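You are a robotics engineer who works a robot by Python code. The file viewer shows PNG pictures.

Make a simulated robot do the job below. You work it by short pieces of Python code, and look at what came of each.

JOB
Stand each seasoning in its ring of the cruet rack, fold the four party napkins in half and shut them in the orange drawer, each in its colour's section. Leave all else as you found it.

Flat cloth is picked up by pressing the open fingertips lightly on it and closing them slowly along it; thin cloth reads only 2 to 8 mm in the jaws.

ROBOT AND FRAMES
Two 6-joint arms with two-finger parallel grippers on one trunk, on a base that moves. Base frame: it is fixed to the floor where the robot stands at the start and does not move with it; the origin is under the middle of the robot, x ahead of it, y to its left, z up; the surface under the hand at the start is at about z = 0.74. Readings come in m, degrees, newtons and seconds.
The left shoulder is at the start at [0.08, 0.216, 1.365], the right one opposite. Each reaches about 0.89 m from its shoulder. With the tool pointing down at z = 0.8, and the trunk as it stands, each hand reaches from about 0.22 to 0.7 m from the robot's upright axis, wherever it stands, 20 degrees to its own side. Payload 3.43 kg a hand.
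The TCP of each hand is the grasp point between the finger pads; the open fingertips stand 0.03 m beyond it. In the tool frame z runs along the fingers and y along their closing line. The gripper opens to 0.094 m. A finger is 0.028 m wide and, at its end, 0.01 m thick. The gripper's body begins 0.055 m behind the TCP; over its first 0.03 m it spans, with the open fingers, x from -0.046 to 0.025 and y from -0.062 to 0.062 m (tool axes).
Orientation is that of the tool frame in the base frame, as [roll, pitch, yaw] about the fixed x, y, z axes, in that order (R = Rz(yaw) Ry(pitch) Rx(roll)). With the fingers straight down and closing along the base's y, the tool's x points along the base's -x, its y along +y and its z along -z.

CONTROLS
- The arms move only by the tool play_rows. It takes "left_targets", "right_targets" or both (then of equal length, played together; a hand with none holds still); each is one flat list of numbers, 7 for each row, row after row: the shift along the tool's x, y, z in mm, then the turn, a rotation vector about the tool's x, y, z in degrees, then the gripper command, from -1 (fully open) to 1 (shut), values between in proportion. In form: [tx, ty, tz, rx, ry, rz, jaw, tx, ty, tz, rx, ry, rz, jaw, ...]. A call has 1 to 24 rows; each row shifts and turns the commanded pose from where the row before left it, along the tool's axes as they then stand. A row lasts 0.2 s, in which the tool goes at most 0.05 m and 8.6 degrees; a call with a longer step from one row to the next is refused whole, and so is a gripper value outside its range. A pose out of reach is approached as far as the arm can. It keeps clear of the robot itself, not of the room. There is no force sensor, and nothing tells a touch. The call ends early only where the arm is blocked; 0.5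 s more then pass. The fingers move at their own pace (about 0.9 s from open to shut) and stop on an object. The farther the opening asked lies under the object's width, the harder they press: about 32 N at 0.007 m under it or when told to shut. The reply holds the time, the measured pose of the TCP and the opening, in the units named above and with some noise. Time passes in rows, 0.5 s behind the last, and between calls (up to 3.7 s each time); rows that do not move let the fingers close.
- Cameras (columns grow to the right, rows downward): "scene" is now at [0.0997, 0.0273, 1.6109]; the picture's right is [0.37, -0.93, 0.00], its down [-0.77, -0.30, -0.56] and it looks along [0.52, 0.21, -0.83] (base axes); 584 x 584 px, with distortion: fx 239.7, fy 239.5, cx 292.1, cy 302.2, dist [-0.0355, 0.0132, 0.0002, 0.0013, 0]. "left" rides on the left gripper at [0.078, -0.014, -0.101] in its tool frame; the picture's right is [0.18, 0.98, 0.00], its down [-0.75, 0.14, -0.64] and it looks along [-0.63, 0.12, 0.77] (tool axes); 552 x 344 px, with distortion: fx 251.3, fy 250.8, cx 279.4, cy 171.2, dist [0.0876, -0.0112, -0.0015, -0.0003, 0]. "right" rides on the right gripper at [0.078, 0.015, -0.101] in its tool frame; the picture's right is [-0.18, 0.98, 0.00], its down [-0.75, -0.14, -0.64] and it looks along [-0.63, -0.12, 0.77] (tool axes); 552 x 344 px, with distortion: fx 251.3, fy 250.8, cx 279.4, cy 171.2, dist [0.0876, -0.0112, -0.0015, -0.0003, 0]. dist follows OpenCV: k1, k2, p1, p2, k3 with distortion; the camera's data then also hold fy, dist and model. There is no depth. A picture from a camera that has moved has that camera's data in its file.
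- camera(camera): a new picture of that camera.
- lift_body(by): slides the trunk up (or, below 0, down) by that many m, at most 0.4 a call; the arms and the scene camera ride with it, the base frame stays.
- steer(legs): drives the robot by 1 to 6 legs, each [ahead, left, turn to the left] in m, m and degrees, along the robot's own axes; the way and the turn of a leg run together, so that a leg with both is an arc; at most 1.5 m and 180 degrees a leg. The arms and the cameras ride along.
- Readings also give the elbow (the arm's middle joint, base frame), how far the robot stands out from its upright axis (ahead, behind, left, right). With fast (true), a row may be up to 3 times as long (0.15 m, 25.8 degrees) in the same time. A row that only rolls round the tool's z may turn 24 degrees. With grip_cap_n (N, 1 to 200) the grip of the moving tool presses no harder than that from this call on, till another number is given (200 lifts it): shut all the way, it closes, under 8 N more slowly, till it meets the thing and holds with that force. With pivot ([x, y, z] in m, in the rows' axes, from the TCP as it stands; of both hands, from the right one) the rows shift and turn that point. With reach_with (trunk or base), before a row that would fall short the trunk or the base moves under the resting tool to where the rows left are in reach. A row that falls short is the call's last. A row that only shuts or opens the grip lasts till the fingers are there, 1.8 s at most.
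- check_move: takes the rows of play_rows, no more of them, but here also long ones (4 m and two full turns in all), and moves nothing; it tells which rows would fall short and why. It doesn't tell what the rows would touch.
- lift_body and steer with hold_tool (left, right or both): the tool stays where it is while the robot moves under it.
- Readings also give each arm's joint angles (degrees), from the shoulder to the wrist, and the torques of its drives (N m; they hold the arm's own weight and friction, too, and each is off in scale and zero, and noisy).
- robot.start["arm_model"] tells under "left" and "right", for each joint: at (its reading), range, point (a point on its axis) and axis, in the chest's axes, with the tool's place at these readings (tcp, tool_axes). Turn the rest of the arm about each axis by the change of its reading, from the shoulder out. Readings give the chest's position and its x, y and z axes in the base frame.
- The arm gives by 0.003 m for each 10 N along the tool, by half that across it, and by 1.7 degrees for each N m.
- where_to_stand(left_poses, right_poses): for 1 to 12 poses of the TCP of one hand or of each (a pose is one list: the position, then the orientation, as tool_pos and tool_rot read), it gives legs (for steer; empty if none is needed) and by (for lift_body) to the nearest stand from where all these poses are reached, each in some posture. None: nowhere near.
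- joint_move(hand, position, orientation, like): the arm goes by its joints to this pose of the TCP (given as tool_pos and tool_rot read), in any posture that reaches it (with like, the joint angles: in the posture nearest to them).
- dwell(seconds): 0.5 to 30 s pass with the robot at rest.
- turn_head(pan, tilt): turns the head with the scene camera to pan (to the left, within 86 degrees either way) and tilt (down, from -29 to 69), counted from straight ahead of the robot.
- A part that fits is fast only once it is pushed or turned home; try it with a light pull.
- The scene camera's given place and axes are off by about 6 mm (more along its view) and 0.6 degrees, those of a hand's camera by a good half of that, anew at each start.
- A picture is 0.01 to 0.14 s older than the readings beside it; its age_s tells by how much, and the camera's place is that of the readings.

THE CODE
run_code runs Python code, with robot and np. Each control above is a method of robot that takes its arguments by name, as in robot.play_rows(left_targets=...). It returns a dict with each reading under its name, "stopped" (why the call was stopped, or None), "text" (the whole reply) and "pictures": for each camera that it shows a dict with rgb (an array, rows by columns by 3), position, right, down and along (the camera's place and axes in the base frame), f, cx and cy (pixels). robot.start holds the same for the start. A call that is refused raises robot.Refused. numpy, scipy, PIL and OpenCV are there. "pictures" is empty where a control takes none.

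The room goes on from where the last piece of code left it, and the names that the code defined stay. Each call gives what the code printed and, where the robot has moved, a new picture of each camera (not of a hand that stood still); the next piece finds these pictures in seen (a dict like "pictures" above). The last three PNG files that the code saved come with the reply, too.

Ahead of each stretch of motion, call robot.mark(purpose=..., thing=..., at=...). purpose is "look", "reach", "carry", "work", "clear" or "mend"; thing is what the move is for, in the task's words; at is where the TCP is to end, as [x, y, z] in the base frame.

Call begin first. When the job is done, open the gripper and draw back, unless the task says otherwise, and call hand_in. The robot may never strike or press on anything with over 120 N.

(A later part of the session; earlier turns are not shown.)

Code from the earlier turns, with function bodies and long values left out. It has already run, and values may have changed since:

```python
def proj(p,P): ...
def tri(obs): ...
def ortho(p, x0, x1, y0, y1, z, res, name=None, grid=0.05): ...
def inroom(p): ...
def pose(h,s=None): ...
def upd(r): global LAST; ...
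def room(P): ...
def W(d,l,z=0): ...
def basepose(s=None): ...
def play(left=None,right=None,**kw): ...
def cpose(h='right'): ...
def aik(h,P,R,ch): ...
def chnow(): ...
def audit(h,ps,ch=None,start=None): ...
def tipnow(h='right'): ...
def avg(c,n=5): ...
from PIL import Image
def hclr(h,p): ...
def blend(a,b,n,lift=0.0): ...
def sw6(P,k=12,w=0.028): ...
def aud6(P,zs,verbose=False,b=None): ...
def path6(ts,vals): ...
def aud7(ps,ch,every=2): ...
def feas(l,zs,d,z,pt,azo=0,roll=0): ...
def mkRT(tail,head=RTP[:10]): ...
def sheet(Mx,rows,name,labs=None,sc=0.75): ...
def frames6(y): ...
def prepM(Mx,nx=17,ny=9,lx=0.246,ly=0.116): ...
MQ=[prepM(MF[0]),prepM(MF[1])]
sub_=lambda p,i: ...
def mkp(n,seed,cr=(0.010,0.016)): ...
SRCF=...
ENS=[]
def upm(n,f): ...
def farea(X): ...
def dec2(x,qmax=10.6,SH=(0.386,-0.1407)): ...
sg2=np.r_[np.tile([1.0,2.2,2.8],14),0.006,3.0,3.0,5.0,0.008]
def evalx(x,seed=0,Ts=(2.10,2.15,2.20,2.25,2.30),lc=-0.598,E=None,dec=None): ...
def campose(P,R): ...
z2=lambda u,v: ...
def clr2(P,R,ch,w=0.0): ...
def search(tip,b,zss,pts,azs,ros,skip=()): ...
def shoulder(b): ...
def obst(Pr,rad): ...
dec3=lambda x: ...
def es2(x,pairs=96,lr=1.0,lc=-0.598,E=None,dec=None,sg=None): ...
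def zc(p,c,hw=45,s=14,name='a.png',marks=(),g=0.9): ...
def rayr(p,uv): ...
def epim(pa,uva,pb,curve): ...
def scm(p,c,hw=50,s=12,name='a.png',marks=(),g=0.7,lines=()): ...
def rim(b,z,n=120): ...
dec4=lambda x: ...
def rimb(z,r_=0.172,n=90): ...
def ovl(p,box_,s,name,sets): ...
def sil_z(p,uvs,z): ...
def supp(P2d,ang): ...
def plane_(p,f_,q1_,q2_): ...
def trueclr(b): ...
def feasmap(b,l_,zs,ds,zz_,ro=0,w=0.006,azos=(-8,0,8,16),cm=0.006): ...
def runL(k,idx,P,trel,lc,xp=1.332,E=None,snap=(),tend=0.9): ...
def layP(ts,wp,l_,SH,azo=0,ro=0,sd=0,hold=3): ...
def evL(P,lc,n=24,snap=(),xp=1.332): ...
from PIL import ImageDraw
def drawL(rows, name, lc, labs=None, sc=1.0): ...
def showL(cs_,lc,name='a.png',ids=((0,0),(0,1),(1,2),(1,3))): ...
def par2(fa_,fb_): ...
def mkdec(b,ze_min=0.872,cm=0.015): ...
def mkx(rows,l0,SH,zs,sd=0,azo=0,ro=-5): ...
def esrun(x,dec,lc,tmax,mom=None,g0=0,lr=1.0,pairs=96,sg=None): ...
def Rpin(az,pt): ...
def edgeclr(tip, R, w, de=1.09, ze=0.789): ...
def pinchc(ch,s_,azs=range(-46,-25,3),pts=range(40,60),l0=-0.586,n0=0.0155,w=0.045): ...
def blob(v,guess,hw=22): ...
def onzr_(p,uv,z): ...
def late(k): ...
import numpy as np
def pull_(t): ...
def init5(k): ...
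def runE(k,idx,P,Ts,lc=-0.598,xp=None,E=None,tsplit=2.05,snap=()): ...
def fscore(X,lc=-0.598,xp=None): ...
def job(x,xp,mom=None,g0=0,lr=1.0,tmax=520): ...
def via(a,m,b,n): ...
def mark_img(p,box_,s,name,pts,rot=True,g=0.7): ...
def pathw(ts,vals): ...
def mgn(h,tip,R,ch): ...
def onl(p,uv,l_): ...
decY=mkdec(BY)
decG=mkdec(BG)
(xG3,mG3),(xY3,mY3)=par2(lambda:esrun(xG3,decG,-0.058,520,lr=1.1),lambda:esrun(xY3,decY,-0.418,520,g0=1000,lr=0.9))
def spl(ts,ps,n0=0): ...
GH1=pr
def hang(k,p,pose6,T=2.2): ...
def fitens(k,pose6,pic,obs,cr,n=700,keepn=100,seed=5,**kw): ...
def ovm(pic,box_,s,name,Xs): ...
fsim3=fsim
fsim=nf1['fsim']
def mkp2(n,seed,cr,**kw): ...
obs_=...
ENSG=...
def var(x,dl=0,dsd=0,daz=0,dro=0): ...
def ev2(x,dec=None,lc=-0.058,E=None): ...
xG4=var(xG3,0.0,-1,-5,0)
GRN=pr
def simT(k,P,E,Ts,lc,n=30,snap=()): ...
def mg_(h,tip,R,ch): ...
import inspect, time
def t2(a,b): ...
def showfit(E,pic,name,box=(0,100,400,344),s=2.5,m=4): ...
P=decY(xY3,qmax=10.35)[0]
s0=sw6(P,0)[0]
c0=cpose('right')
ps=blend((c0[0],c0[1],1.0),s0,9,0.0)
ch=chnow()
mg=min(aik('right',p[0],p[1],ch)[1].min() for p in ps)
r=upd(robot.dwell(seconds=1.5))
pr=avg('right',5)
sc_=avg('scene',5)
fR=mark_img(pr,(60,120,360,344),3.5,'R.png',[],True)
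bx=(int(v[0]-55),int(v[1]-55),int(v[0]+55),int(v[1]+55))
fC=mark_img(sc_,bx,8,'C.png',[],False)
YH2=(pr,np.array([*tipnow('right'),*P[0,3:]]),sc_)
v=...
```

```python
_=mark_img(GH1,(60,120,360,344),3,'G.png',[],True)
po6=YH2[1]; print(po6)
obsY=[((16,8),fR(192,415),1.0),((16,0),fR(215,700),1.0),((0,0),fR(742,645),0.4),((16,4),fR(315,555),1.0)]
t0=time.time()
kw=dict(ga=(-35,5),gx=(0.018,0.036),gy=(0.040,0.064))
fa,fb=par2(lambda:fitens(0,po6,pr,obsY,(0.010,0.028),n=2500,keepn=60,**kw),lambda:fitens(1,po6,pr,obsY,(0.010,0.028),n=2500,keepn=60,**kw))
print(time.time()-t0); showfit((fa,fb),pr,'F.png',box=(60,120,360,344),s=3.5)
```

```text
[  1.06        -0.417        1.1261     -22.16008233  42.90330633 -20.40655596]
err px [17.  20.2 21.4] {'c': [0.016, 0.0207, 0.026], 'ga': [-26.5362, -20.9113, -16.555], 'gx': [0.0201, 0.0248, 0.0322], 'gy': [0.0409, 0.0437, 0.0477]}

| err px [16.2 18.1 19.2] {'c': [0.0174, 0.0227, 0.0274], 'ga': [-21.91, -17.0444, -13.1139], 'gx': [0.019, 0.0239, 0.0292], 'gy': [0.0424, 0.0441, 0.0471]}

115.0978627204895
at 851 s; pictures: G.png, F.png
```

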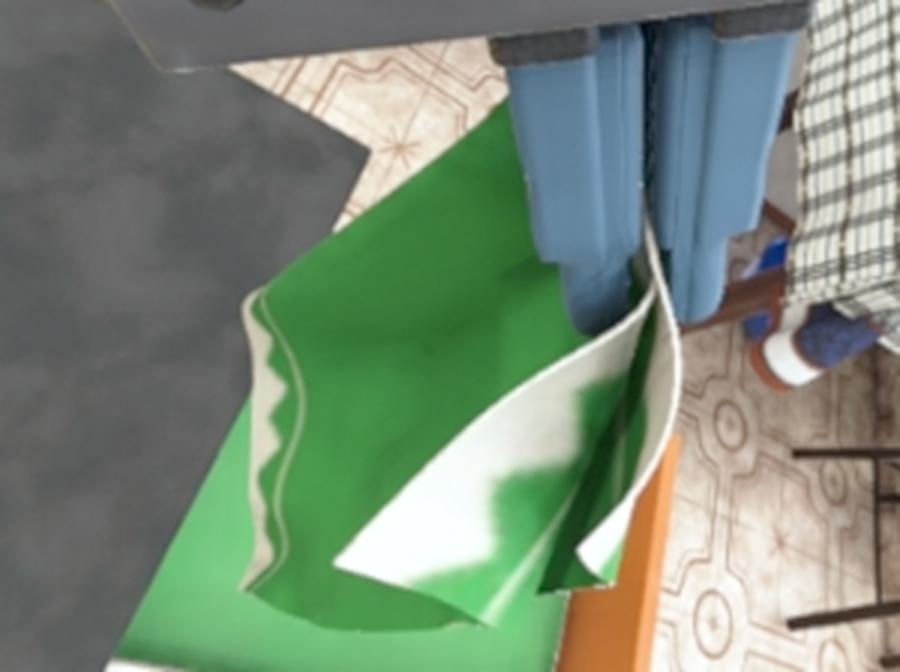

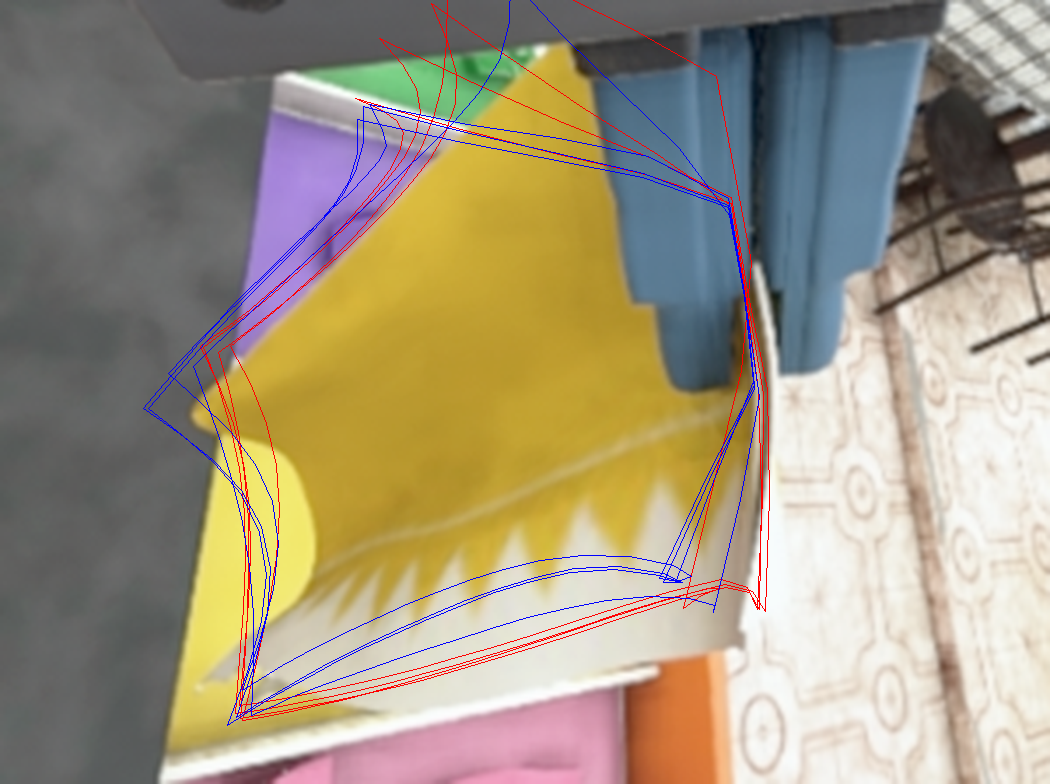

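```python
def onsph(p,uv,c,r):
    o,d_=rayr(p,uv); b_=d_@(o-c); cc=(o-c)@(o-c)-r*r; s=-b_+np.sqrt(max(b_*b_-cc,0)); return o+s*d_
tip=tipnow('right')
for q,r_ in [((192,415),0.226),((245,440),0.223),((295,470),0.221),((315,555),0.22),((290,610),0.222),((245,640),0.226),((197,690),0.23),((237,718),0.23)]:
    print(q,np.round(onsph(pr,fR(*q),tip,r_),3))
X,e=tri([(sc_,*fC(378,645)),(pr,*fR(192,415))]); print('fold corner tri',np.round(room(X),3),e)
for E_ in (fa,fb):
    G=E_[1].reshape(17,9,3,-1); print(np.round(G[16,::2,:,:20].mean(-1),3))
print('green'); 
G=ENSG[0][1].reshape(17,9,3,-1); print(ENSG[0][2]); print(np.round(G[16,::2].mean(-1),3))
```

```text
(192, 415) [ 1.045 -0.392  0.902]
(245, 440) [ 1.061 -0.4    0.904]
(295, 470) [ 1.077 -0.41   0.906]
(315, 555) [ 1.085 -0.436  0.908]
(290, 610) [ 1.08  -0.451  0.908]
(245, 640) [ 1.069 -0.458  0.904]
(197, 690) [ 1.059 -0.469  0.902]
(237, 718) [ 1.07  -0.478  0.904]
fold corner tri [ 1.048 -0.388  0.906] [array([1.3, 0.7]), array([-5.1,  4.4])]
[[ 1.07  -0.478  0.888]
 [ 1.072 -0.45   0.887]
 [ 1.073 -0.421  0.886]
 [ 1.067 -0.393  0.885]
 [ 1.057 -0.366  0.885]]
[[ 1.079 -0.481  0.892]
 [ 1.08  -0.453  0.886]
 [ 1.075 -0.425  0.88 ]
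 [ 1.064 -0.399  0.875]
 [ 1.05  -0.374  0.87 ]]
green
[  1.07407977  -0.06841024   1.11701233  -3.48733378  47.14058205 -22.98445409]
[[ 1.093 -0.118  0.878]
 [ 1.088 -0.09   0.88 ]
 [ 1.081 -0.062  0.882]
 [ 1.069 -0.035  0.884]
 [ 1.053 -0.012  0.887]]
at 851 s; pictures: none, as the robot has not moved
```

```python
c_=[(k,len(v)) for k,v in globals().items() if isinstance(v,str) and 'def fsim' in v]; print(c_)
if c_:
    k=c_[-1][0]; print(globals()[k][:12000])
```

```text
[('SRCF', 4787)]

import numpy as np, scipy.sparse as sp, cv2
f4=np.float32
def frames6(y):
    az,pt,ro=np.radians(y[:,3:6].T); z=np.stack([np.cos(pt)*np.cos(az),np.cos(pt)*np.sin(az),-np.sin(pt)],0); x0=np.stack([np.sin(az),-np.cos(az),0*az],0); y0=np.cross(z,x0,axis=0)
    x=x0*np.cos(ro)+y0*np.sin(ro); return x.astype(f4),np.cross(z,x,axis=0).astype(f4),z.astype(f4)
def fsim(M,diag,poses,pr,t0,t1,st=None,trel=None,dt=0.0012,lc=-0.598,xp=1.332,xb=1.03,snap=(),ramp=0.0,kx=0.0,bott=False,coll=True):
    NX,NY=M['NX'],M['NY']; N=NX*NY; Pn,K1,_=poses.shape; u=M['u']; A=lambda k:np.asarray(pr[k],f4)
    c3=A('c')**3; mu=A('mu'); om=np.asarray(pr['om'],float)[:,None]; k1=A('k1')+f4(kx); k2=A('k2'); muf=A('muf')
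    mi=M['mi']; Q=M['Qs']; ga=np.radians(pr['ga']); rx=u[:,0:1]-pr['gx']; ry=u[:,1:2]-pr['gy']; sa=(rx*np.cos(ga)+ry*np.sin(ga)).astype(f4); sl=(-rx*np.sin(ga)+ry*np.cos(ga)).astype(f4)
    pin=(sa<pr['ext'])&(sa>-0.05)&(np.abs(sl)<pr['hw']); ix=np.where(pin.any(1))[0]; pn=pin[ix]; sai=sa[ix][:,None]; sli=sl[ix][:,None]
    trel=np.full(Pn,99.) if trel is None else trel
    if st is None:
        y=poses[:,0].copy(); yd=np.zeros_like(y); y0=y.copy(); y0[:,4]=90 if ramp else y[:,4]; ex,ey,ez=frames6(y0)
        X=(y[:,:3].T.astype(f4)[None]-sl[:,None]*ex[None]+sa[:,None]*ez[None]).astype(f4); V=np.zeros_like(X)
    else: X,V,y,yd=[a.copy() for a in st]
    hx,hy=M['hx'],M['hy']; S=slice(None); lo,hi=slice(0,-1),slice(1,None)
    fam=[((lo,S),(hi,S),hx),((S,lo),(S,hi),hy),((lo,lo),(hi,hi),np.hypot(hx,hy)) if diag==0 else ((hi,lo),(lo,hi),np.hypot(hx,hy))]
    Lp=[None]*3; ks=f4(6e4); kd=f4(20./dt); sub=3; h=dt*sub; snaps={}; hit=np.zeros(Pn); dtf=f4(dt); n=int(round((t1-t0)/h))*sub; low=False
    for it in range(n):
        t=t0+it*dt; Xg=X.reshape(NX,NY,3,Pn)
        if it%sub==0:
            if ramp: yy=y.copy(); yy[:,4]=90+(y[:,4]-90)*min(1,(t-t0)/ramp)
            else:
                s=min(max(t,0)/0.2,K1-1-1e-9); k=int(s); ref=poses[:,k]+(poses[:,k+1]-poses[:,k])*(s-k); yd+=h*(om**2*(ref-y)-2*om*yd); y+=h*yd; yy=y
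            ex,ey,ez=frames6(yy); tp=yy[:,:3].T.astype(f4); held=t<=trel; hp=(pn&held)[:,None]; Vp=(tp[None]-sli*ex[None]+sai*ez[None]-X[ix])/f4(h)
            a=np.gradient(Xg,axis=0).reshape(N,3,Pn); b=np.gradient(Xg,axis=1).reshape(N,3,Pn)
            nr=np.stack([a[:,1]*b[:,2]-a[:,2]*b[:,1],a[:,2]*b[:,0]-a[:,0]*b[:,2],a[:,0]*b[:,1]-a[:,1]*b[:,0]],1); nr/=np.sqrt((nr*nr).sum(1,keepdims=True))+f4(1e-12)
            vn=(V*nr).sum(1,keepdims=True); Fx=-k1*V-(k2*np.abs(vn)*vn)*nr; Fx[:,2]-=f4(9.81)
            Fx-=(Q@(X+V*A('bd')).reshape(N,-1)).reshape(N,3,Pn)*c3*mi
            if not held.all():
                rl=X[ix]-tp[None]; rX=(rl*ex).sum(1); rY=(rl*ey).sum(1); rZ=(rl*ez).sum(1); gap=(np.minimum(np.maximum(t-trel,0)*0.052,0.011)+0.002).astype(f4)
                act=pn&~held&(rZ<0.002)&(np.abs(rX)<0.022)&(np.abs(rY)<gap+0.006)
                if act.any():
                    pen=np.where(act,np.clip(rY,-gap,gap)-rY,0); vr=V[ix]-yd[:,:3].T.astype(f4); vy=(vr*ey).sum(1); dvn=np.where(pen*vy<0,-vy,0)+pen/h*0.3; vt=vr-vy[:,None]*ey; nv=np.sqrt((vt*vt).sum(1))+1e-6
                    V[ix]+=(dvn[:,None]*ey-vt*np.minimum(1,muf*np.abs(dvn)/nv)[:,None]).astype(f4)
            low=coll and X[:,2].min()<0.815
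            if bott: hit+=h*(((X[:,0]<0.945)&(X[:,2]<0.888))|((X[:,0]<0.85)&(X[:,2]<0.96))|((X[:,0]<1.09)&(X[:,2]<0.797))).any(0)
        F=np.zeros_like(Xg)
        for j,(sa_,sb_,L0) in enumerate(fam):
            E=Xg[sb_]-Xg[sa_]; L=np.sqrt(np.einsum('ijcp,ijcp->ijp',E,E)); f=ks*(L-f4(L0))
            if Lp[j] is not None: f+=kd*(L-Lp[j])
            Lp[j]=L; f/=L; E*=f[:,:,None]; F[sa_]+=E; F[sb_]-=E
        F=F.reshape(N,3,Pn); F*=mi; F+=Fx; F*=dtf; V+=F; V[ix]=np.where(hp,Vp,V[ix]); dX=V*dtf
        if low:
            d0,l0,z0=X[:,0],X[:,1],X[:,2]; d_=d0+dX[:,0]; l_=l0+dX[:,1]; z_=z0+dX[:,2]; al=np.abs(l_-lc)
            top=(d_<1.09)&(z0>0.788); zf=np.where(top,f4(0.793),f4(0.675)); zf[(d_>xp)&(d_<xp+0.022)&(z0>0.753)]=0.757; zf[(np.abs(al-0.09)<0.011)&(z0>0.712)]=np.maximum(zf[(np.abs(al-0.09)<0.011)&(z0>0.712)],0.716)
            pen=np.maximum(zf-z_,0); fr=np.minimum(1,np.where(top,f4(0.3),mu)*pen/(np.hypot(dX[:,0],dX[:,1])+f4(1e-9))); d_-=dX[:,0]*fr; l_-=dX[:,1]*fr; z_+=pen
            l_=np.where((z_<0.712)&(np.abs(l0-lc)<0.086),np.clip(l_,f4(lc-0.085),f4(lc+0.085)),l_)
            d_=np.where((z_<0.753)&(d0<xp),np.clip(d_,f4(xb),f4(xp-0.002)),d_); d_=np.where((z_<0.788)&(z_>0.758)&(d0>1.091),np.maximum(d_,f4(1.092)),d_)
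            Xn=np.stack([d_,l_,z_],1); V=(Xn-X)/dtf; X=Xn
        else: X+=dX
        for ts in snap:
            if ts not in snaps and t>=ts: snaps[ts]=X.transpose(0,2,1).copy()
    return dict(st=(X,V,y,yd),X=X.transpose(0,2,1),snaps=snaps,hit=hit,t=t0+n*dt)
at 851 s; pictures: none, as the robot has not moved
```

```python
print(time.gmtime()[3:5])
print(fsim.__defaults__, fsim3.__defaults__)
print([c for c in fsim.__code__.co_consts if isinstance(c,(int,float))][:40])
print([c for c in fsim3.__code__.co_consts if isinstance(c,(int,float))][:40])
print({k:(v.shape if hasattr(v,'shape') else v) for k,v in MQ[0].items()}); print(MQ[0]['mi'].ravel()[:12], MQ[0]['u'][[0,8,-1]])
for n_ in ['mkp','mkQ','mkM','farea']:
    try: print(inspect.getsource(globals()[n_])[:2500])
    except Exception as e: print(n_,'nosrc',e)
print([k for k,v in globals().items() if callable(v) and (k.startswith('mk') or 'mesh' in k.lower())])
```

```text
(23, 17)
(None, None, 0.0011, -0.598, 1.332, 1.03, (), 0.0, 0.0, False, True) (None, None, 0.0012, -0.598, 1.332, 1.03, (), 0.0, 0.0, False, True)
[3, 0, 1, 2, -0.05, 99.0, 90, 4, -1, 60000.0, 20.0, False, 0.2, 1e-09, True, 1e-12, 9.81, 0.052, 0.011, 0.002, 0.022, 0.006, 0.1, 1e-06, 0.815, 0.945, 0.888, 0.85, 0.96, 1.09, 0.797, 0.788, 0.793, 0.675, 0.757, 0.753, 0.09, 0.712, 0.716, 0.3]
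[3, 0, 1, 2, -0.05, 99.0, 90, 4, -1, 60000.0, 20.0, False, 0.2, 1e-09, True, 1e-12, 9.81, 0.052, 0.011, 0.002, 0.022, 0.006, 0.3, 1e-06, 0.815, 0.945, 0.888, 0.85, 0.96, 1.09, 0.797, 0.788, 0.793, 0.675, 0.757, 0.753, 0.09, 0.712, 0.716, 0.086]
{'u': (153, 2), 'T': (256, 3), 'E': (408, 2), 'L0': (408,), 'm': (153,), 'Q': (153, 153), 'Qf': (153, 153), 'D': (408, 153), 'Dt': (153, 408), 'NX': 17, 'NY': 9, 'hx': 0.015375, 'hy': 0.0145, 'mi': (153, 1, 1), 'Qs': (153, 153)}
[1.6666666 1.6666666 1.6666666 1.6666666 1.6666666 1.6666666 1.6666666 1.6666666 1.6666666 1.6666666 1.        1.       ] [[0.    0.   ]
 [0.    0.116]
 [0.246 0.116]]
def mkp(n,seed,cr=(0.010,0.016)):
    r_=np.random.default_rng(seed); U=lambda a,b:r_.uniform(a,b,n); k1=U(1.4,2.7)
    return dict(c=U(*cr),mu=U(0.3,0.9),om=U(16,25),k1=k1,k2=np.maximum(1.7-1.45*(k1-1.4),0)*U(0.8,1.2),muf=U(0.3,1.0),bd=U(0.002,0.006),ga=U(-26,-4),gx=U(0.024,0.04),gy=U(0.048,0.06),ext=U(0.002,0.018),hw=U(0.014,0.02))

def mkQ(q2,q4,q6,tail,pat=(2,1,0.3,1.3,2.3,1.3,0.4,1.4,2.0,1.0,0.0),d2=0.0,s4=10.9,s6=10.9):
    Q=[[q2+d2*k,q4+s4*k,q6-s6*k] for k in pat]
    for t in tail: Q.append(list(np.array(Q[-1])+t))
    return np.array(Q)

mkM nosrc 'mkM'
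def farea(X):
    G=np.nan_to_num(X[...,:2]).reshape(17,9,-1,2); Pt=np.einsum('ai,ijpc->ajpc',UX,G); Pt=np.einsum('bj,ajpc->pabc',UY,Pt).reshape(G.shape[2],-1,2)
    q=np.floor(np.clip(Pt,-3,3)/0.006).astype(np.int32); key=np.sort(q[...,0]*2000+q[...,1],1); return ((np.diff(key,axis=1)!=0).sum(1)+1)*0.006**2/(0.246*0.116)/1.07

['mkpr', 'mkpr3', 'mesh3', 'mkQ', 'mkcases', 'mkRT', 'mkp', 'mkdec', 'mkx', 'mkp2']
at 851 s; pictures: none, as the robot has not moved
```

```python
fsim4=fsim
s_=SRCF.replace('def fsim(','def fsim5(').replace('dt=0.0012','dt=0.0006').replace('ks=f4(6e4)','ks=f4(2.3e5)').replace('pen/h*0.3','pen/h*0.15')
exec(s_,globals()); fsim=fsim5
t0=time.time()
kw=dict(ga=(-32,0),gx=(0.02,0.034),gy=(0.042,0.062))
fa,fb=par2(lambda:fitens(0,po6,pr,obsY,(0.011,0.028),n=1000,keepn=60,**kw),lambda:fitens(1,po6,pr,obsY,(0.011,0.028),n=1000,keepn=60,**kw))
print(time.time()-t0); showfit((fa,fb),pr,'F.png',box=(60,120,360,344),s=3.5)
for E_ in (fa,fb):
    G=E_[1].reshape(17,9,3,-1); print(np.round(G[16,::2,:,:10].mean(-1),3), np.isnan(G).any())
    print({k:np.round(E_[0][k][:8],3) for k in ('c','ga','gx','gy','ext','hw')})
```

```text
err px [17.9 22.8 24. ] {'c': [0.0137, 0.0195, 0.0252], 'ga': [-24.4793, -17.1495, -11.6612], 'gx': [0.0213, 0.0252, 0.0304], 'gy': [0.0428, 0.0481, 0.0537]}

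| err px [15.  19.4 20.4] {'c': [0.0159, 0.0214, 0.0264], 'ga': [-21.4404, -16.1871, -11.698], 'gx': [0.0212, 0.0252, 0.0299], 'gy': [0.0426, 0.0473, 0.0548]}

45.71390771865845
[[ 1.066 -0.474  0.903]
 [ 1.073 -0.447  0.902]
 [ 1.076 -0.419  0.9  ]
 [ 1.069 -0.392  0.899]
 [ 1.055 -0.371  0.896]] False
{'c': array([0.014, 0.028, 0.015, 0.013, 0.014, 0.021, 0.019, 0.018]), 'ga': array([-20.836,  -9.988, -28.491, -19.214, -17.793, -18.642, -18.481, -19.164]), 'gx': array([0.022, 0.024, 0.023, 0.02 , 0.032, 0.021, 0.029, 0.022]), 'gy': array([0.046, 0.043, 0.043, 0.044, 0.044, 0.044, 0.049, 0.053]), 'ext': array([0.015, 0.013, 0.016, 0.017, 0.006, 0.015, 0.01 , 0.018]), 'hw': array([0.017, 0.016, 0.016, 0.015, 0.019, 0.015, 0.019, 0.019])}
[[ 1.067 -0.477  0.903]
 [ 1.074 -0.451  0.9  ]
 [ 1.075 -0.423  0.897]
 [ 1.065 -0.397  0.894]
 [ 1.05  -0.374  0.89 ]] False
{'c': array([0.015, 0.014, 0.02 , 0.015, 0.021, 0.015, 0.02 , 0.025]), 'ga': array([-23.271, -17.653, -14.495, -19.947, -18.318, -16.132, -15.984, -16.243]), 'gx': array([0.021, 0.021, 0.02 , 0.021, 0.026, 0.024, 0.03 , 0.029]), 'gy': array([0.043, 0.044, 0.043, 0.048, 0.048, 0.05 , 0.048, 0.049]), 'ext': array([0.011, 0.004, 0.012, 0.003, 0.012, 0.004, 0.006, 0.008]), 'hw': array([0.017, 0.017, 0.017, 0.014, 0.019, 0.015, 0.018, 0.019])}
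at 851 s; pictures: F.png
```

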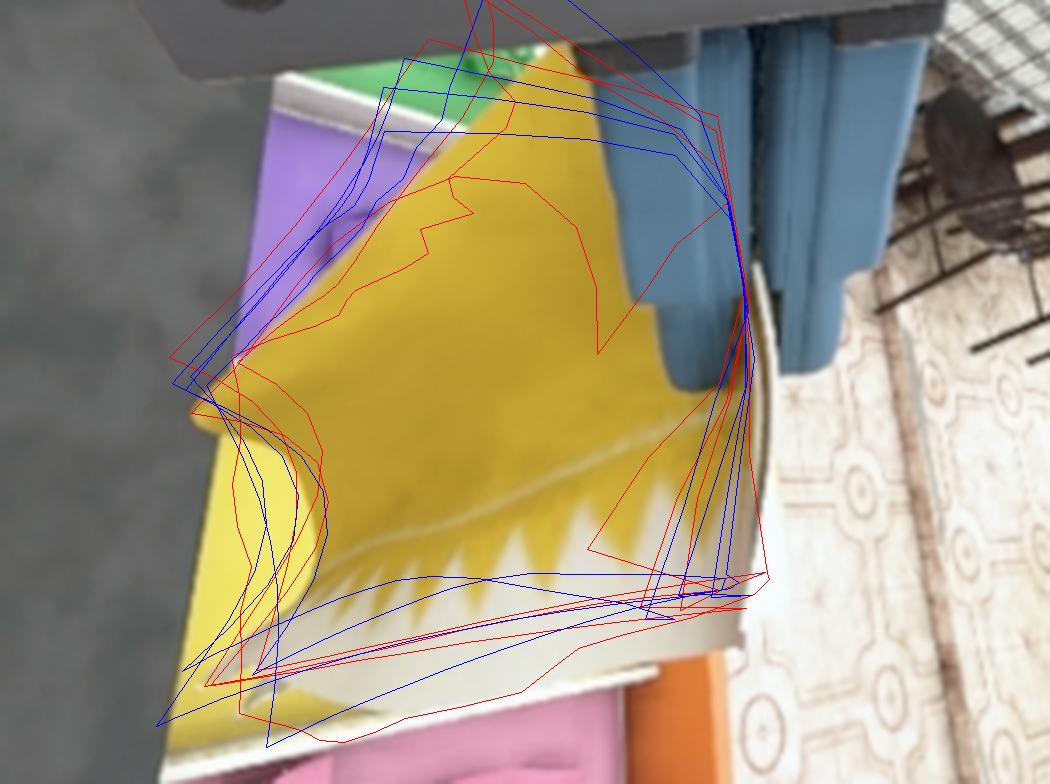

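```python
print(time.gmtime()[3:5], tipnow('right'))
obsY=[((16,8),fR(192,415),1.0),((16,0),fR(215,700),1.0),((0,0),fR(742,645),0.15),((16,4),fR(315,545),1.5),((16,6),fR(285,462),0.5),((16,2),fR(278,620),0.5)]
t0=time.time()
kw=dict(ga=(-28,-10),gx=(0.019,0.030),gy=(0.042,0.058))
fa,fb=par2(lambda:fitens(0,po6,pr,obsY,(0.011,0.023),n=2400,keepn=60,seed=11,**kw),lambda:fitens(1,po6,pr,obsY,(0.011,0.023),n=2400,keepn=60,seed=11,**kw))
print(time.time()-t0); showfit((fa,fb),pr,'F.png',box=(60,120,360,344),s=3.5)
for E_ in (fa,fb):
    G=E_[1].reshape(17,9,3,-1); print(np.round(G[16,::2,:,:20].mean(-1),3), np.isnan(G).any())
    print({k:np.round(E_[0][k][:10],3).tolist() for k in ('c','ga','gy','ext','hw')})
```

```text
(23, 30) [ 1.06   -0.417   1.1261]
err px [11.1 16.2 17.7] {'c': [0.0122, 0.0137, 0.0167], 'ga': [-22.4126, -17.4598, -13.1031], 'gx': [0.0207, 0.0247, 0.0283], 'gy': [0.0423, 0.0463, 0.0534]}

| err px [10.3 14.1 15. ] {'c': [0.0136, 0.0157, 0.0177], 'ga': [-22.1808, -18.6367, -15.3438], 'gx': [0.0198, 0.0235, 0.0277], 'gy': [0.0427, 0.0461, 0.0536]}

106.67643857002258
[[ 1.059 -0.47   0.902]
 [ 1.075 -0.446  0.901]
 [ 1.087 -0.421  0.9  ]
 [ 1.078 -0.395  0.898]
 [ 1.054 -0.381  0.894]] False
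{'c': [0.014, 0.016, 0.015, 0.014, 0.013, 0.013, 0.014, 0.013, 0.014, 0.013], 'ga': [-18.768, -16.195, -22.664, -21.606, -16.673, -17.453, -19.29, -20.589, -17.025, -18.408], 'gy': [0.043, 0.042, 0.043, 0.042, 0.043, 0.043, 0.047, 0.049, 0.047, 0.044], 'ext': [0.017, 0.015, 0.016, 0.018, 0.012, 0.016, 0.012, 0.015, 0.015, 0.012], 'hw': [0.014, 0.017, 0.016, 0.015, 0.015, 0.017, 0.017, 0.019, 0.018, 0.019]}
[[ 1.066 -0.476  0.903]
 [ 1.08  -0.452  0.901]
 [ 1.086 -0.425  0.897]
 [ 1.074 -0.399  0.893]
 [ 1.054 -0.379  0.888]] False
{'c': [0.015, 0.015, 0.016, 0.014, 0.014, 0.014, 0.014, 0.013, 0.014, 0.015], 'ga': [-18.632, -20.533, -18.03, -18.693, -19.122, -17.346, -22.142, -13.718, -21.592, -17.817], 'gy': [0.044, 0.043, 0.042, 0.043, 0.05, 0.042, 0.043, 0.043, 0.046, 0.046], 'ext': [0.015, 0.015, 0.013, 0.01, 0.017, 0.012, 0.011, 0.011, 0.018, 0.006], 'hw': [0.016, 0.018, 0.016, 0.015, 0.018, 0.015, 0.015, 0.015, 0.019, 0.02]}
at 851 s; pictures: F.png
```

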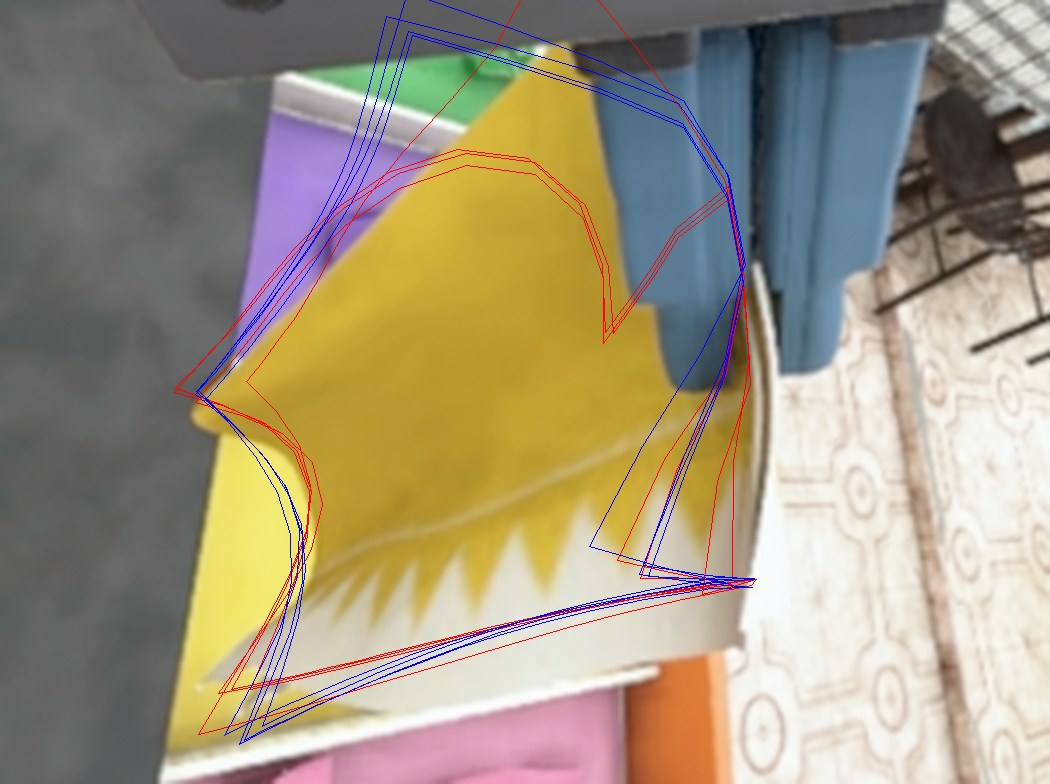

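```python
ENSY=(fa,fb)
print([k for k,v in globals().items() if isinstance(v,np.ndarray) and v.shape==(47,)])
print('obs_' in globals() and obs_)
t0=time.time()
Tq=(2.06,2.13,2.20,2.27,2.34,2.41)
def evk(x,k,E,dec,lc,Ts=Tq,n=None):
    P=dec(x,qmax=10.35)[0]; n=n or len(E[k][0]['c']); X,hit,_=runE(k,np.arange(n),np.tile(P,(n,1,1)),np.tile(Ts,(n,1)),lc=lc,E=E)
    return np.stack(fscore(X,lc),1).reshape(n,len(Ts),5),X,hit
def evp(x,E=None,dec=None,lc=-0.418,Ts=Tq,n=None):
    E=E or ENSY; dec=dec or decY
    a,b=par2(lambda:evk(x,0,E,dec,lc,Ts,n),lambda:evk(x,1,E,dec,lc,Ts,n)); o=np.concatenate([a[0],b[0]])
    print('p',np.round(o[...,0].mean(0),2),'area',np.round(o[...,1].mean(0),2),'out',np.round((o[...,4]>0.01).mean(0),2),'l',np.round(o[...,2].mean(0),3),'yaw',np.round(np.median(o[...,3],0)),'hit %.3f'%np.mean([a[2].mean(),b[2].mean()])); return o,a[1],b[1]
o,Xa,Xb=evp(xY3); print(time.time()-t0)
```

```text
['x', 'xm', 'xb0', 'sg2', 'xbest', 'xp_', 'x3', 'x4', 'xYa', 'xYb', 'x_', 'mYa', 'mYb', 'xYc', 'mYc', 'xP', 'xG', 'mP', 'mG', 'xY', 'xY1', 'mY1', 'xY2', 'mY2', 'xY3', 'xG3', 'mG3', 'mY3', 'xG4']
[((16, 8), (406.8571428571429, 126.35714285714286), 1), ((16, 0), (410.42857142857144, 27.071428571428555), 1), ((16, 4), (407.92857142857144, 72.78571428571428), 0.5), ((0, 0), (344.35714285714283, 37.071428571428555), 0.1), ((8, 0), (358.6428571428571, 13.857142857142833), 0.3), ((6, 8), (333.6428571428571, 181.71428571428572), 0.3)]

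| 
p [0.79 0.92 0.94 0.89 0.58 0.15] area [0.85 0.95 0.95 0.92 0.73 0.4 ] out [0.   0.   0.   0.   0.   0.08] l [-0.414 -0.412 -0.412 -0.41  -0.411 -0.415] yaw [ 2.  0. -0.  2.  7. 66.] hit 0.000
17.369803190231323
at 851 s; pictures: none, as the robot has not moved
```

```python
t0=time.time()
g6=ENSG[0][2]
kw=dict(ga=(-28,-6),gx=(0.022,0.038),gy=(0.046,0.064))
ga_,gb_=par2(lambda:fitens(0,g6,GH1,obs_,(0.012,0.025),n=900,keepn=30,seed=21,**kw),lambda:fitens(1,g6,GH1,obs_,(0.012,0.025),n=900,keepn=30,seed=21,**kw))
EG5=(ga_,gb_)
Tg=(2.13,2.20,2.27,2.31,2.35,2.39)
o,Xa,Xb=evp(xG4,EG5,decG,-0.058,Tg); print(time.time()-t0)
def drawX(Xs,lc,nT,rows,name,sc=520):
    cw,chh=int(0.2*sc),int(0.36*sc); im=Image.new('RGB',(cw*nT*len(Xs),chh*rows),'white'); d_=ImageDraw.Draw(im)
    for m,X in enumerate(Xs):
      for i in range(rows):
        for j in range(nT):
            G=X[:,i*nT+j].reshape(17,9,3); ox=(m*nT+j)*cw; oy=i*chh
            f=lambda q:(ox+(lc+0.1-q[1])*sc,oy+(1.42-q[0])*sc)
            d_.rectangle([f((1.403,lc+0.086)),f((1.09,lc-0.086))],outline='gray')
            qs=sorted([(G[a:a+2,b:b+2,2].mean(),a,b) for a in range(16) for b in range(8)])
            for z,a,b in qs:
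                pts=[G[a,b],G[a+1,b],G[a+1,b+1],G[a,b+1]]; nz=np.cross(pts[2]-pts[0],pts[3]-pts[1])[2]
                d_.polygon([f(q) for q in pts],fill=(60,170,60) if nz>0 else (200,60,60),outline=(30,90,30))
    im.save(name)
drawX([Xa,Xb],-0.058,6,5,'F.png')
ortho(inroom(GRN),1.06,1.42,-0.158,0.042,0.675,0.0005,'O.png',0.05)
```

```text
err px [ 9.6 12.3 13.7] {'c': [0.015, 0.0167, 0.0179], 'ga': [-21.5782, -17.7954, -15.5785], 'gx': [0.025, 0.03, 0.0357], 'gy': [0.052, 0.0559, 0.0596]}

| err px [ 8.6 10.3 11.5] {'c': [0.0185, 0.0216, 0.0245], 'ga': [-18.5714, -14.8847, -9.8338], 'gx': [0.0246, 0.0305, 0.0346], 'gy': [0.0557, 0.0598, 0.0628]}


| 
p [0.84 0.88 0.86 0.66 0.45 0.2 ] area [0.9  0.92 0.91 0.81 0.66 0.5 ] out [0.02 0.02 0.03 0.05 0.02 0.07] l [-0.054 -0.055 -0.055 -0.058 -0.062 -0.061] yaw [12.  8. 11. 16. 19. 24.] hit 0.000
45.335734367370605
at 851 s; pictures: F.png, O.png
```

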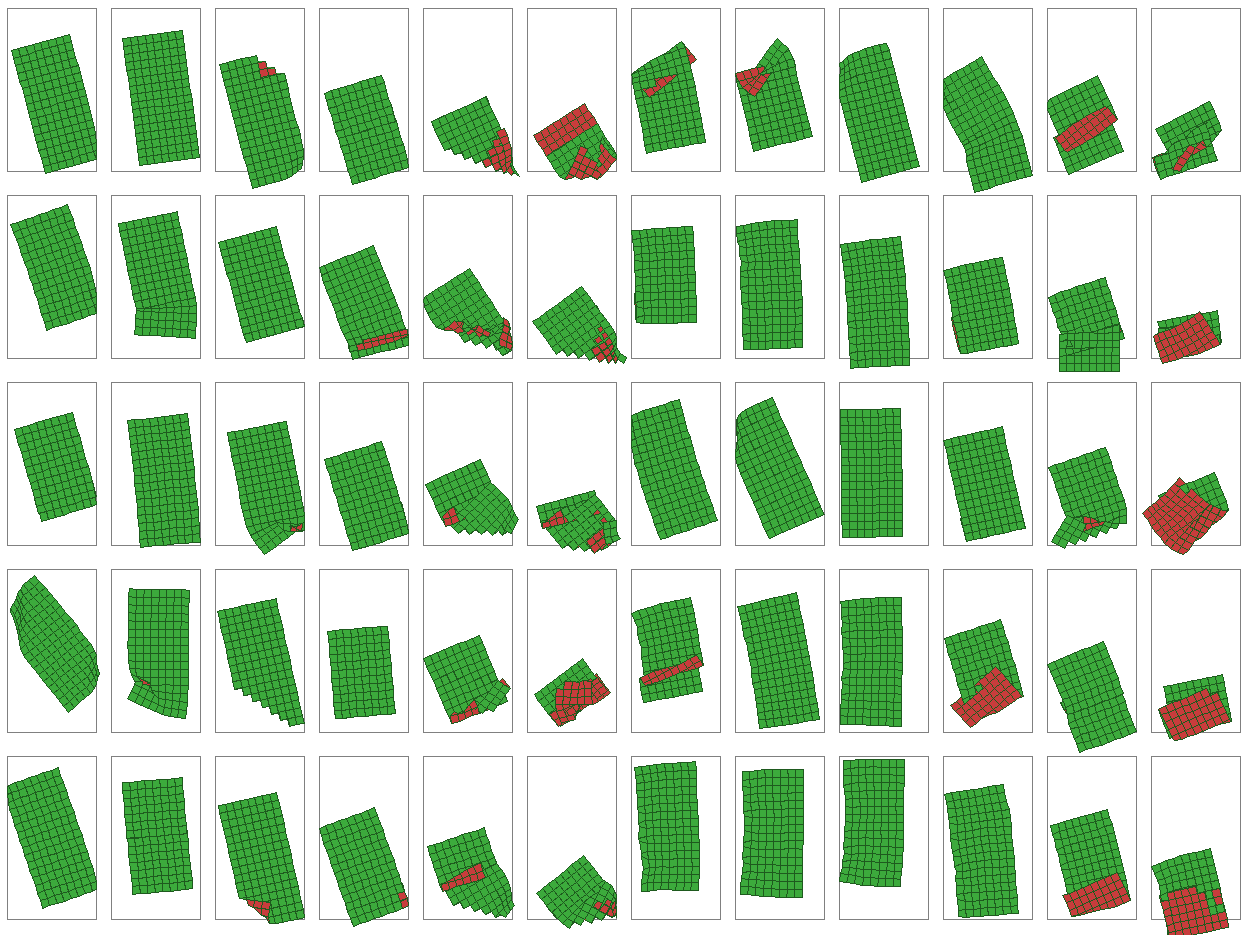

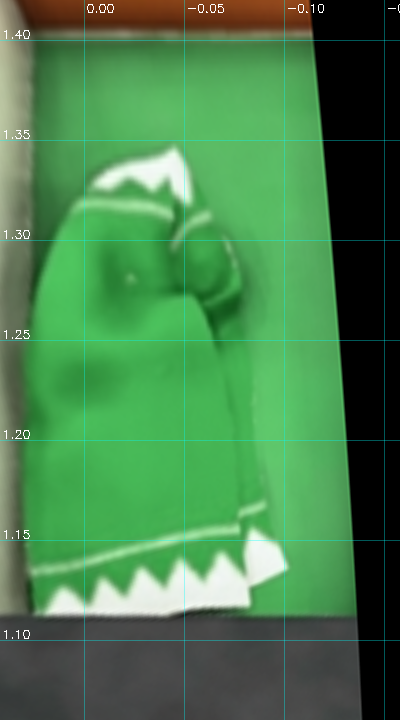

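```python
t0=time.time()
def pdist_(U,poly):
    poly=np.array(poly,float); o=np.full(U.shape[:-1],1e9)
    for a,b in zip(poly[:-1],poly[1:]):
        ab=b-a; t=np.clip(((U-a)@ab)/(ab@ab),0,1); o=np.minimum(o,np.linalg.norm(U-(a+t[...,None]*ab),axis=-1))
    return o
foldL=[fR(*q) for q in [(640,-30),(565,45),(400,195),(192,410)]]; openL=[fR(*q) for q in [(770,600),(742,645),(600,685),(400,712),(300,700),(215,690)]]
def fit2(k,n,keepn,seed,cr,**kw):
    p=mkp2(n,seed+k,cr,**kw); X=np.nan_to_num(hang(k,p,po6))
    def U(i,j): return np.array(proj(pr,np.array([W(*q) for q in X[i*9+j].T]))).reshape(-1,2)
    e=np.zeros(n); ws=0
    for (i,j),uv,w_ in obsY: e+=w_*((U(i,j)-np.array(uv))**2).sum(1); ws+=w_
    for i in (5,8,12): e+=0.6*pdist_(U(i,8),foldL)**2; ws+=0.6
    for i in (3,7,12): e+=0.6*pdist_(U(i,0),openL)**2; ws+=0.6
    e=np.sqrt(e/ws); o=np.argsort(e)[:keepn]; p2=sub_(p,o)
    print('err px',np.round(e[o[[0,keepn//2,-1]]],1),{q:np.round(np.percentile(p2[q],[10,50,90]),4).tolist() for q in ('c','ga','gx','gy','ext')})
    return p2,X[:,:,o],np.array(po6)
kw=dict(ga=(-28,-4),gx=(0.020,0.032),gy=(0.052,0.066))
f2a,f2b=par2(lambda:fit2(0,2000,40,31,(0.012,0.023),**kw),lambda:fit2(1,2000,40,31,(0.012,0.023),**kw))
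showfit((f2a,f2b),pr,'F.png',box=(60,120,360,344),s=3.5)
for E_ in (f2a,f2b):
    G=E_[1].reshape(17,9,3,-1); print(np.round(G[16,::2,:,:20].mean(-1),3))
o,Xa,Xb=evp(xY3,(f2a,f2b)); print(time.time()-t0); drawX([Xa,Xb],-0.418,6,5,'O.png')
```

```text
err px [12.4 15.1 15.8] {'c': [0.0147, 0.0159, 0.0175], 'ga': [-24.4362, -20.6304, -10.5041], 'gx': [0.0217, 0.0264, 0.031], 'gy': [0.053, 0.0549, 0.0572], 'ext': [0.0074, 0.0128, 0.0169]}

| err px [11.7 13.4 14.1] {'c': [0.0162, 0.019, 0.0219], 'ga': [-18.8007, -16.3401, -13.575], 'gx': [0.0207, 0.0234, 0.0267], 'gy': [0.0524, 0.0542, 0.0563], 'ext': [0.0082, 0.0121, 0.0162]}

[[ 1.063 -0.472  0.9  ]
 [ 1.076 -0.446  0.9  ]
 [ 1.083 -0.419  0.901]
 [ 1.072 -0.392  0.9  ]
 [ 1.051 -0.373  0.899]]
[[ 1.073 -0.481  0.903]
 [ 1.077 -0.454  0.901]
 [ 1.076 -0.425  0.898]
 [ 1.067 -0.398  0.896]
 [ 1.054 -0.373  0.893]]

| 
p [0.62 0.85 0.9  0.87 0.6  0.16] area [0.77 0.92 0.93 0.92 0.75 0.45] out [0.01 0.02 0.   0.   0.02 0.09] l [-0.417 -0.415 -0.416 -0.414 -0.415 -0.416] yaw [ 2.  4.  1.  3.  4. 20.] hit 0.000
103.162029504776
at 851 s; pictures: F.png, O.png
```

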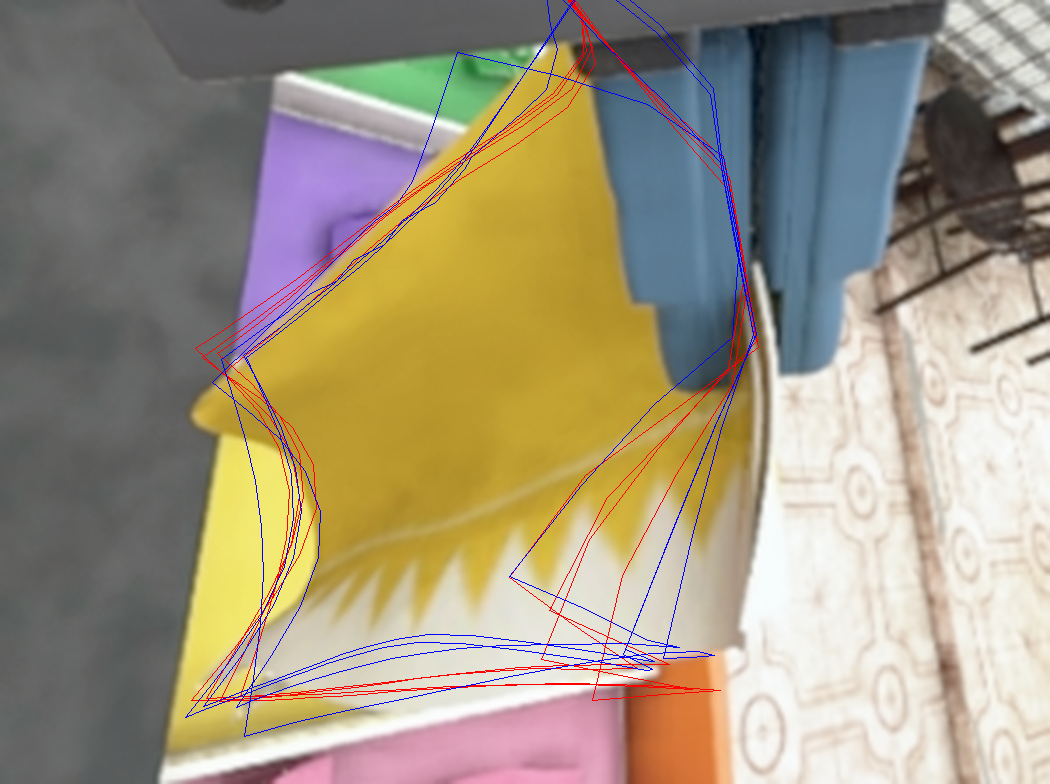

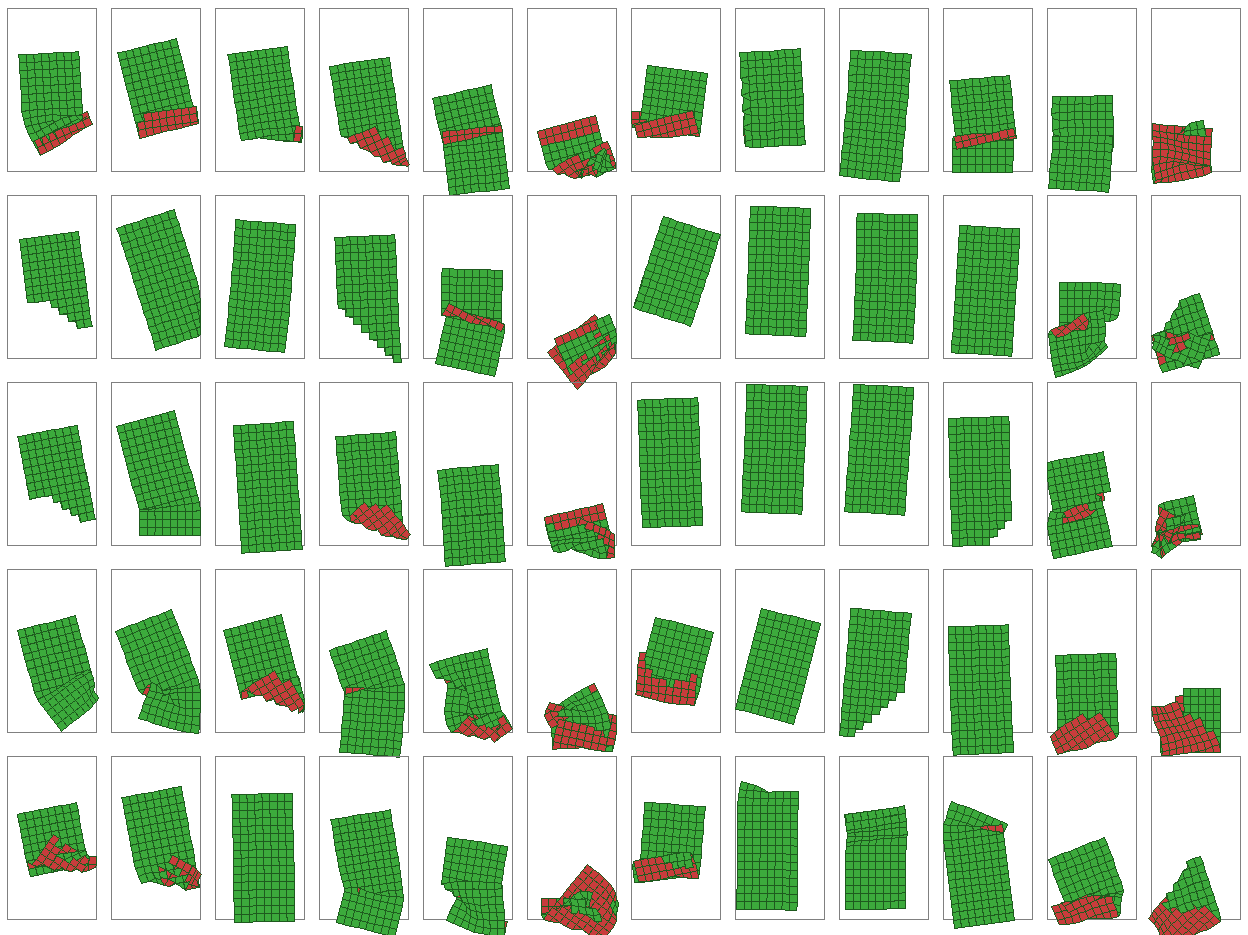

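```python
def cat_(A,B,na,nb):
    return ({k:np.concatenate([A[0][k][:na],B[0][k][:nb]]) for k in A[0]},np.concatenate([A[1][:,:,:na],B[1][:,:,:nb]],2),A[2])
EY=(cat_(fa,f2a,40,40),cat_(fb,f2b,40,40))
TWY=[np.array([2.115,2.20,2.285]),0.085]
def grad_(x,k,seed,pairs,lc=-0.418,dec=decY,sg=sg2):
    r_=np.random.default_rng(seed); eps=r_.standard_normal((pairs,len(x)))
    e3=eps[:,:42].reshape(pairs,14,3); e3[:]=0.75*e3+0.45*r_.standard_normal((pairs,1,3))+0.35*(np.roll(e3,1,1)+np.roll(e3,-1,1)); eps[:,:42]=e3.reshape(pairs,42)
    eps=np.vstack([eps,-eps]); D=[dec(x+sg*e,qmax=10.4) for e in eps]; idx=np.tile(r_.integers(0,len(EY[k][0]['c']),pairs),2); Ts=np.tile(TWY[0]+r_.uniform(0,TWY[1],(pairs,1)),(2,1))
    Pp=np.array([d[0] for d in D]); Pp[:,:,1]+=np.tile(r_.normal(0,0.009,pairs),2)[:,None]
    X,hit,_=runE(k,idx,Pp,Ts,lc=lc,E=EY); f=fscore(X,lc)[0].reshape(-1,3).mean(1)-np.array([d[1] for d in D])-np.nan_to_num(hit)*0.5
    return ((f[:pairs]-f[pairs:])[:,None]/2*eps[:pairs]).mean(0),f.mean()
import io,contextlib
def pes(x,mom,tmax,seed0,pairs=56,lr=1.0):
    t0=time.time(); n=0; hist=[]
    while time.time()-t0<tmax*(1-1/(n+1.0) if n else 1):
        with contextlib.redirect_stdout(io.StringIO()):
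            a,b=par2(lambda:grad_(x,0,seed0+2*n,pairs),lambda:grad_(x,1,seed0+2*n+1,pairs))
        mom=0.6*mom+0.4*(a[0]+b[0])/2; x=x+lr*sg2*mom*12; Qc=decY(x,qmax=10.4)[2].ravel(); x[:42]=np.clip(x[:42],Qc-1.5,Qc+1.5); n+=1; hist.append(x.copy())
        print('%.2f'%((a[1]+b[1])/2),end=' ')
    return x,mom,hist
xZ1,mZ1,hZ1=pes(xY3.copy(),np.zeros(47),520,1000)
print(); print(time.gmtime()[3:5])
```

```text
0.76 0.78 0.76 0.75 0.78 0.78 0.77 0.76 0.79 0.80 0.79 0.82 0.80 0.80 0.82 0.83 0.82 0.83 0.84 0.83 0.82 
(23, 45)
at 851 s; pictures: none, as the robot has not moved
```

```python
xZ2,mZ2,hZ2=pes(xZ1.copy(),mZ1,500,2000,lr=0.9)
xZ2a=np.mean(hZ2[-6:],0); print()
Tq2=(2.10,2.16,2.22,2.28,2.33,2.38)
o,Xa,Xb=evp(xZ2a,EY,Ts=Tq2); print(np.round(decY(xZ2a,qmax=10.35)[0],3)); print(xZ2a[42:]); print(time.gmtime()[3:5])
```

```text
0.81 0.84 0.84 0.82 0.83 0.84 0.85 0.84 0.85 0.84 0.86 0.84 0.85 0.83 0.84 0.85 0.86 0.84 0.84 0.86 0.86 

| 
p [0.86 0.93 0.95 0.95 0.87 0.5 ] area [0.91 0.95 0.96 0.97 0.9  0.7 ] out [0.03 0.   0.   0.   0.   0.02] l [-0.41  -0.414 -0.418 -0.42  -0.421 -0.426] yaw [-2. -2. -1. -3. -2. -1.] hit 0.000
[[  1.062  -0.436   1.091 -29.912  47.132 -22.424]
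 [  1.102  -0.43    1.141 -28.336  37.465 -22.424]
 [  1.142  -0.425   1.157 -26.874  32.466 -22.424]
 [  1.121  -0.428   1.177 -27.613  31.544 -22.424]
 [  1.075  -0.434   1.163 -29.373  35.416 -22.424]
 [  1.067  -0.435   1.187 -29.695  38.53  -22.424]
 [  1.116  -0.428   1.157 -27.813  37.901 -22.424]
 [  1.112  -0.429   1.146 -27.965  36.053 -22.424]
 [  1.067  -0.435   1.107 -29.692  42.996 -22.424]
 [  1.097  -0.431   1.142 -28.513  41.752 -22.424]
 [  1.137  -0.425   1.078 -27.037  43.155 -22.424]
 [  1.161  -0.422   1.155 -26.234  27.906 -22.424]
 [  1.138  -0.425   1.042 -27.008  41.222 -22.424]
 [  1.094  -0.431   0.959 -28.626  56.484 -22.424]]
[ -0.42910811   7.95525327  -6.29483835 -22.42406123   1.12705873]
(23, 54)
at 851 s; pictures: none, as the robot has not moved
```

```python
drawX([Xa,Xb],-0.418,6,5,'O.png')
fsim=fsim4
print('old soft'); _=evp(xZ2a,ENS,Ts=Tq2,n=40); print('old stiff'); _=evp(xZ2a,ENSG,Ts=Tq2,n=40)
fsim=fsim5
print('new green-like'); _=evp(xZ2a,EG5,Ts=Tq2)
decY2=mkdec(tuple(basepose()))
for d__ in (decY,decY2):
    P=d__(xZ2a,qmax=10.35)[0]; qs=aud6(P,1.127,d__ is decY2)
```

```text
old soft

| 
p [0.83 0.74 0.86 0.93 0.84 0.34] area [0.87 0.85 0.9  0.94 0.87 0.6 ] out [0.04 0.1  0.04 0.   0.   0.  ] l [-0.401 -0.406 -0.409 -0.412 -0.415 -0.419] yaw [ 2.  2.  1.  0. -2. -3.] hit 0.000
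old stiff

| 
p [0.94 0.91 0.95 0.99 0.98 0.71] area [0.99 0.96 0.98 1.   0.99 0.83] out [0.06 0.06 0.04 0.01 0.01 0.01] l [-0.404 -0.412 -0.418 -0.427 -0.429 -0.429] yaw [ 0.  0.  1. -1. -8. -7.] hit 0.000
new green-like

| 
p [0.8  0.94 0.97 0.93 0.75 0.43] area [0.88 0.96 0.98 0.96 0.85 0.68] out [0.   0.   0.   0.02 0.05 0.1 ] l [-0.419 -0.424 -0.429 -0.429 -0.431 -0.431] yaw [-2. -3. -1. -5. -5. -1.] hit 0.000
l -0.422 zs 1.127: margin 5.1@10 steps [10.4 10.4  6.2 10.6  4.9 10.6  4.9 10.4 10.6 10.7 10.3  7.2 10.3] arm 0.170 table hand 0.154 table
l -0.422 zs 1.127: margin 6.2@10 steps [10.3 10.4  6.1 10.5  4.9 10.4  4.8 10.4 10.4 10.5 10.3  7.2 10.3] arm 0.167 table hand 0.154 table
[[  59.6   69.2    0.    73.4   -5.5 -100.  -107.5]
 [  57.7   73.     0.    69.    -6.6  -89.7 -107.3]
 [  56.2   76.5    0.    60.    -7.2  -79.3 -106.6]
 [  56.9   75.6    0.    66.1   -7.2  -83.6 -107.2]
 [  58.6   71.7    0.    76.6   -6.9  -94.  -108. ]
 [  59.    76.6    0.    72.7   -6.6  -98.1 -108.1]
 [  57.3   77.3    0.    62.3   -6.5  -87.8 -107.1]
 [  57.3   73.8    0.    67.1   -6.7  -87.2 -107.2]
 [  59.2   68.9    0.    75.4   -6.   -97.5 -107.6]
 [  58.    76.     0.    65.    -6.1  -93.  -107.3]
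 [  56.7   74.6    0.    54.5   -5.9  -82.7 -106.2]
 [  55.5   75.3    0.    58.7   -7.8  -72.3 -106.1]
 [  56.6   68.7    0.    59.2   -6.2  -79.5 -106. ]
 [  58.7   65.8    0.    57.4   -4.2  -89.9 -106.1]]
[15.  20.7 11.7 17.8 21.  16.9 14.  18.8 17.5 16.7  6.2 10.4 10.9  9.1]
at 851 s; pictures: O.png
```

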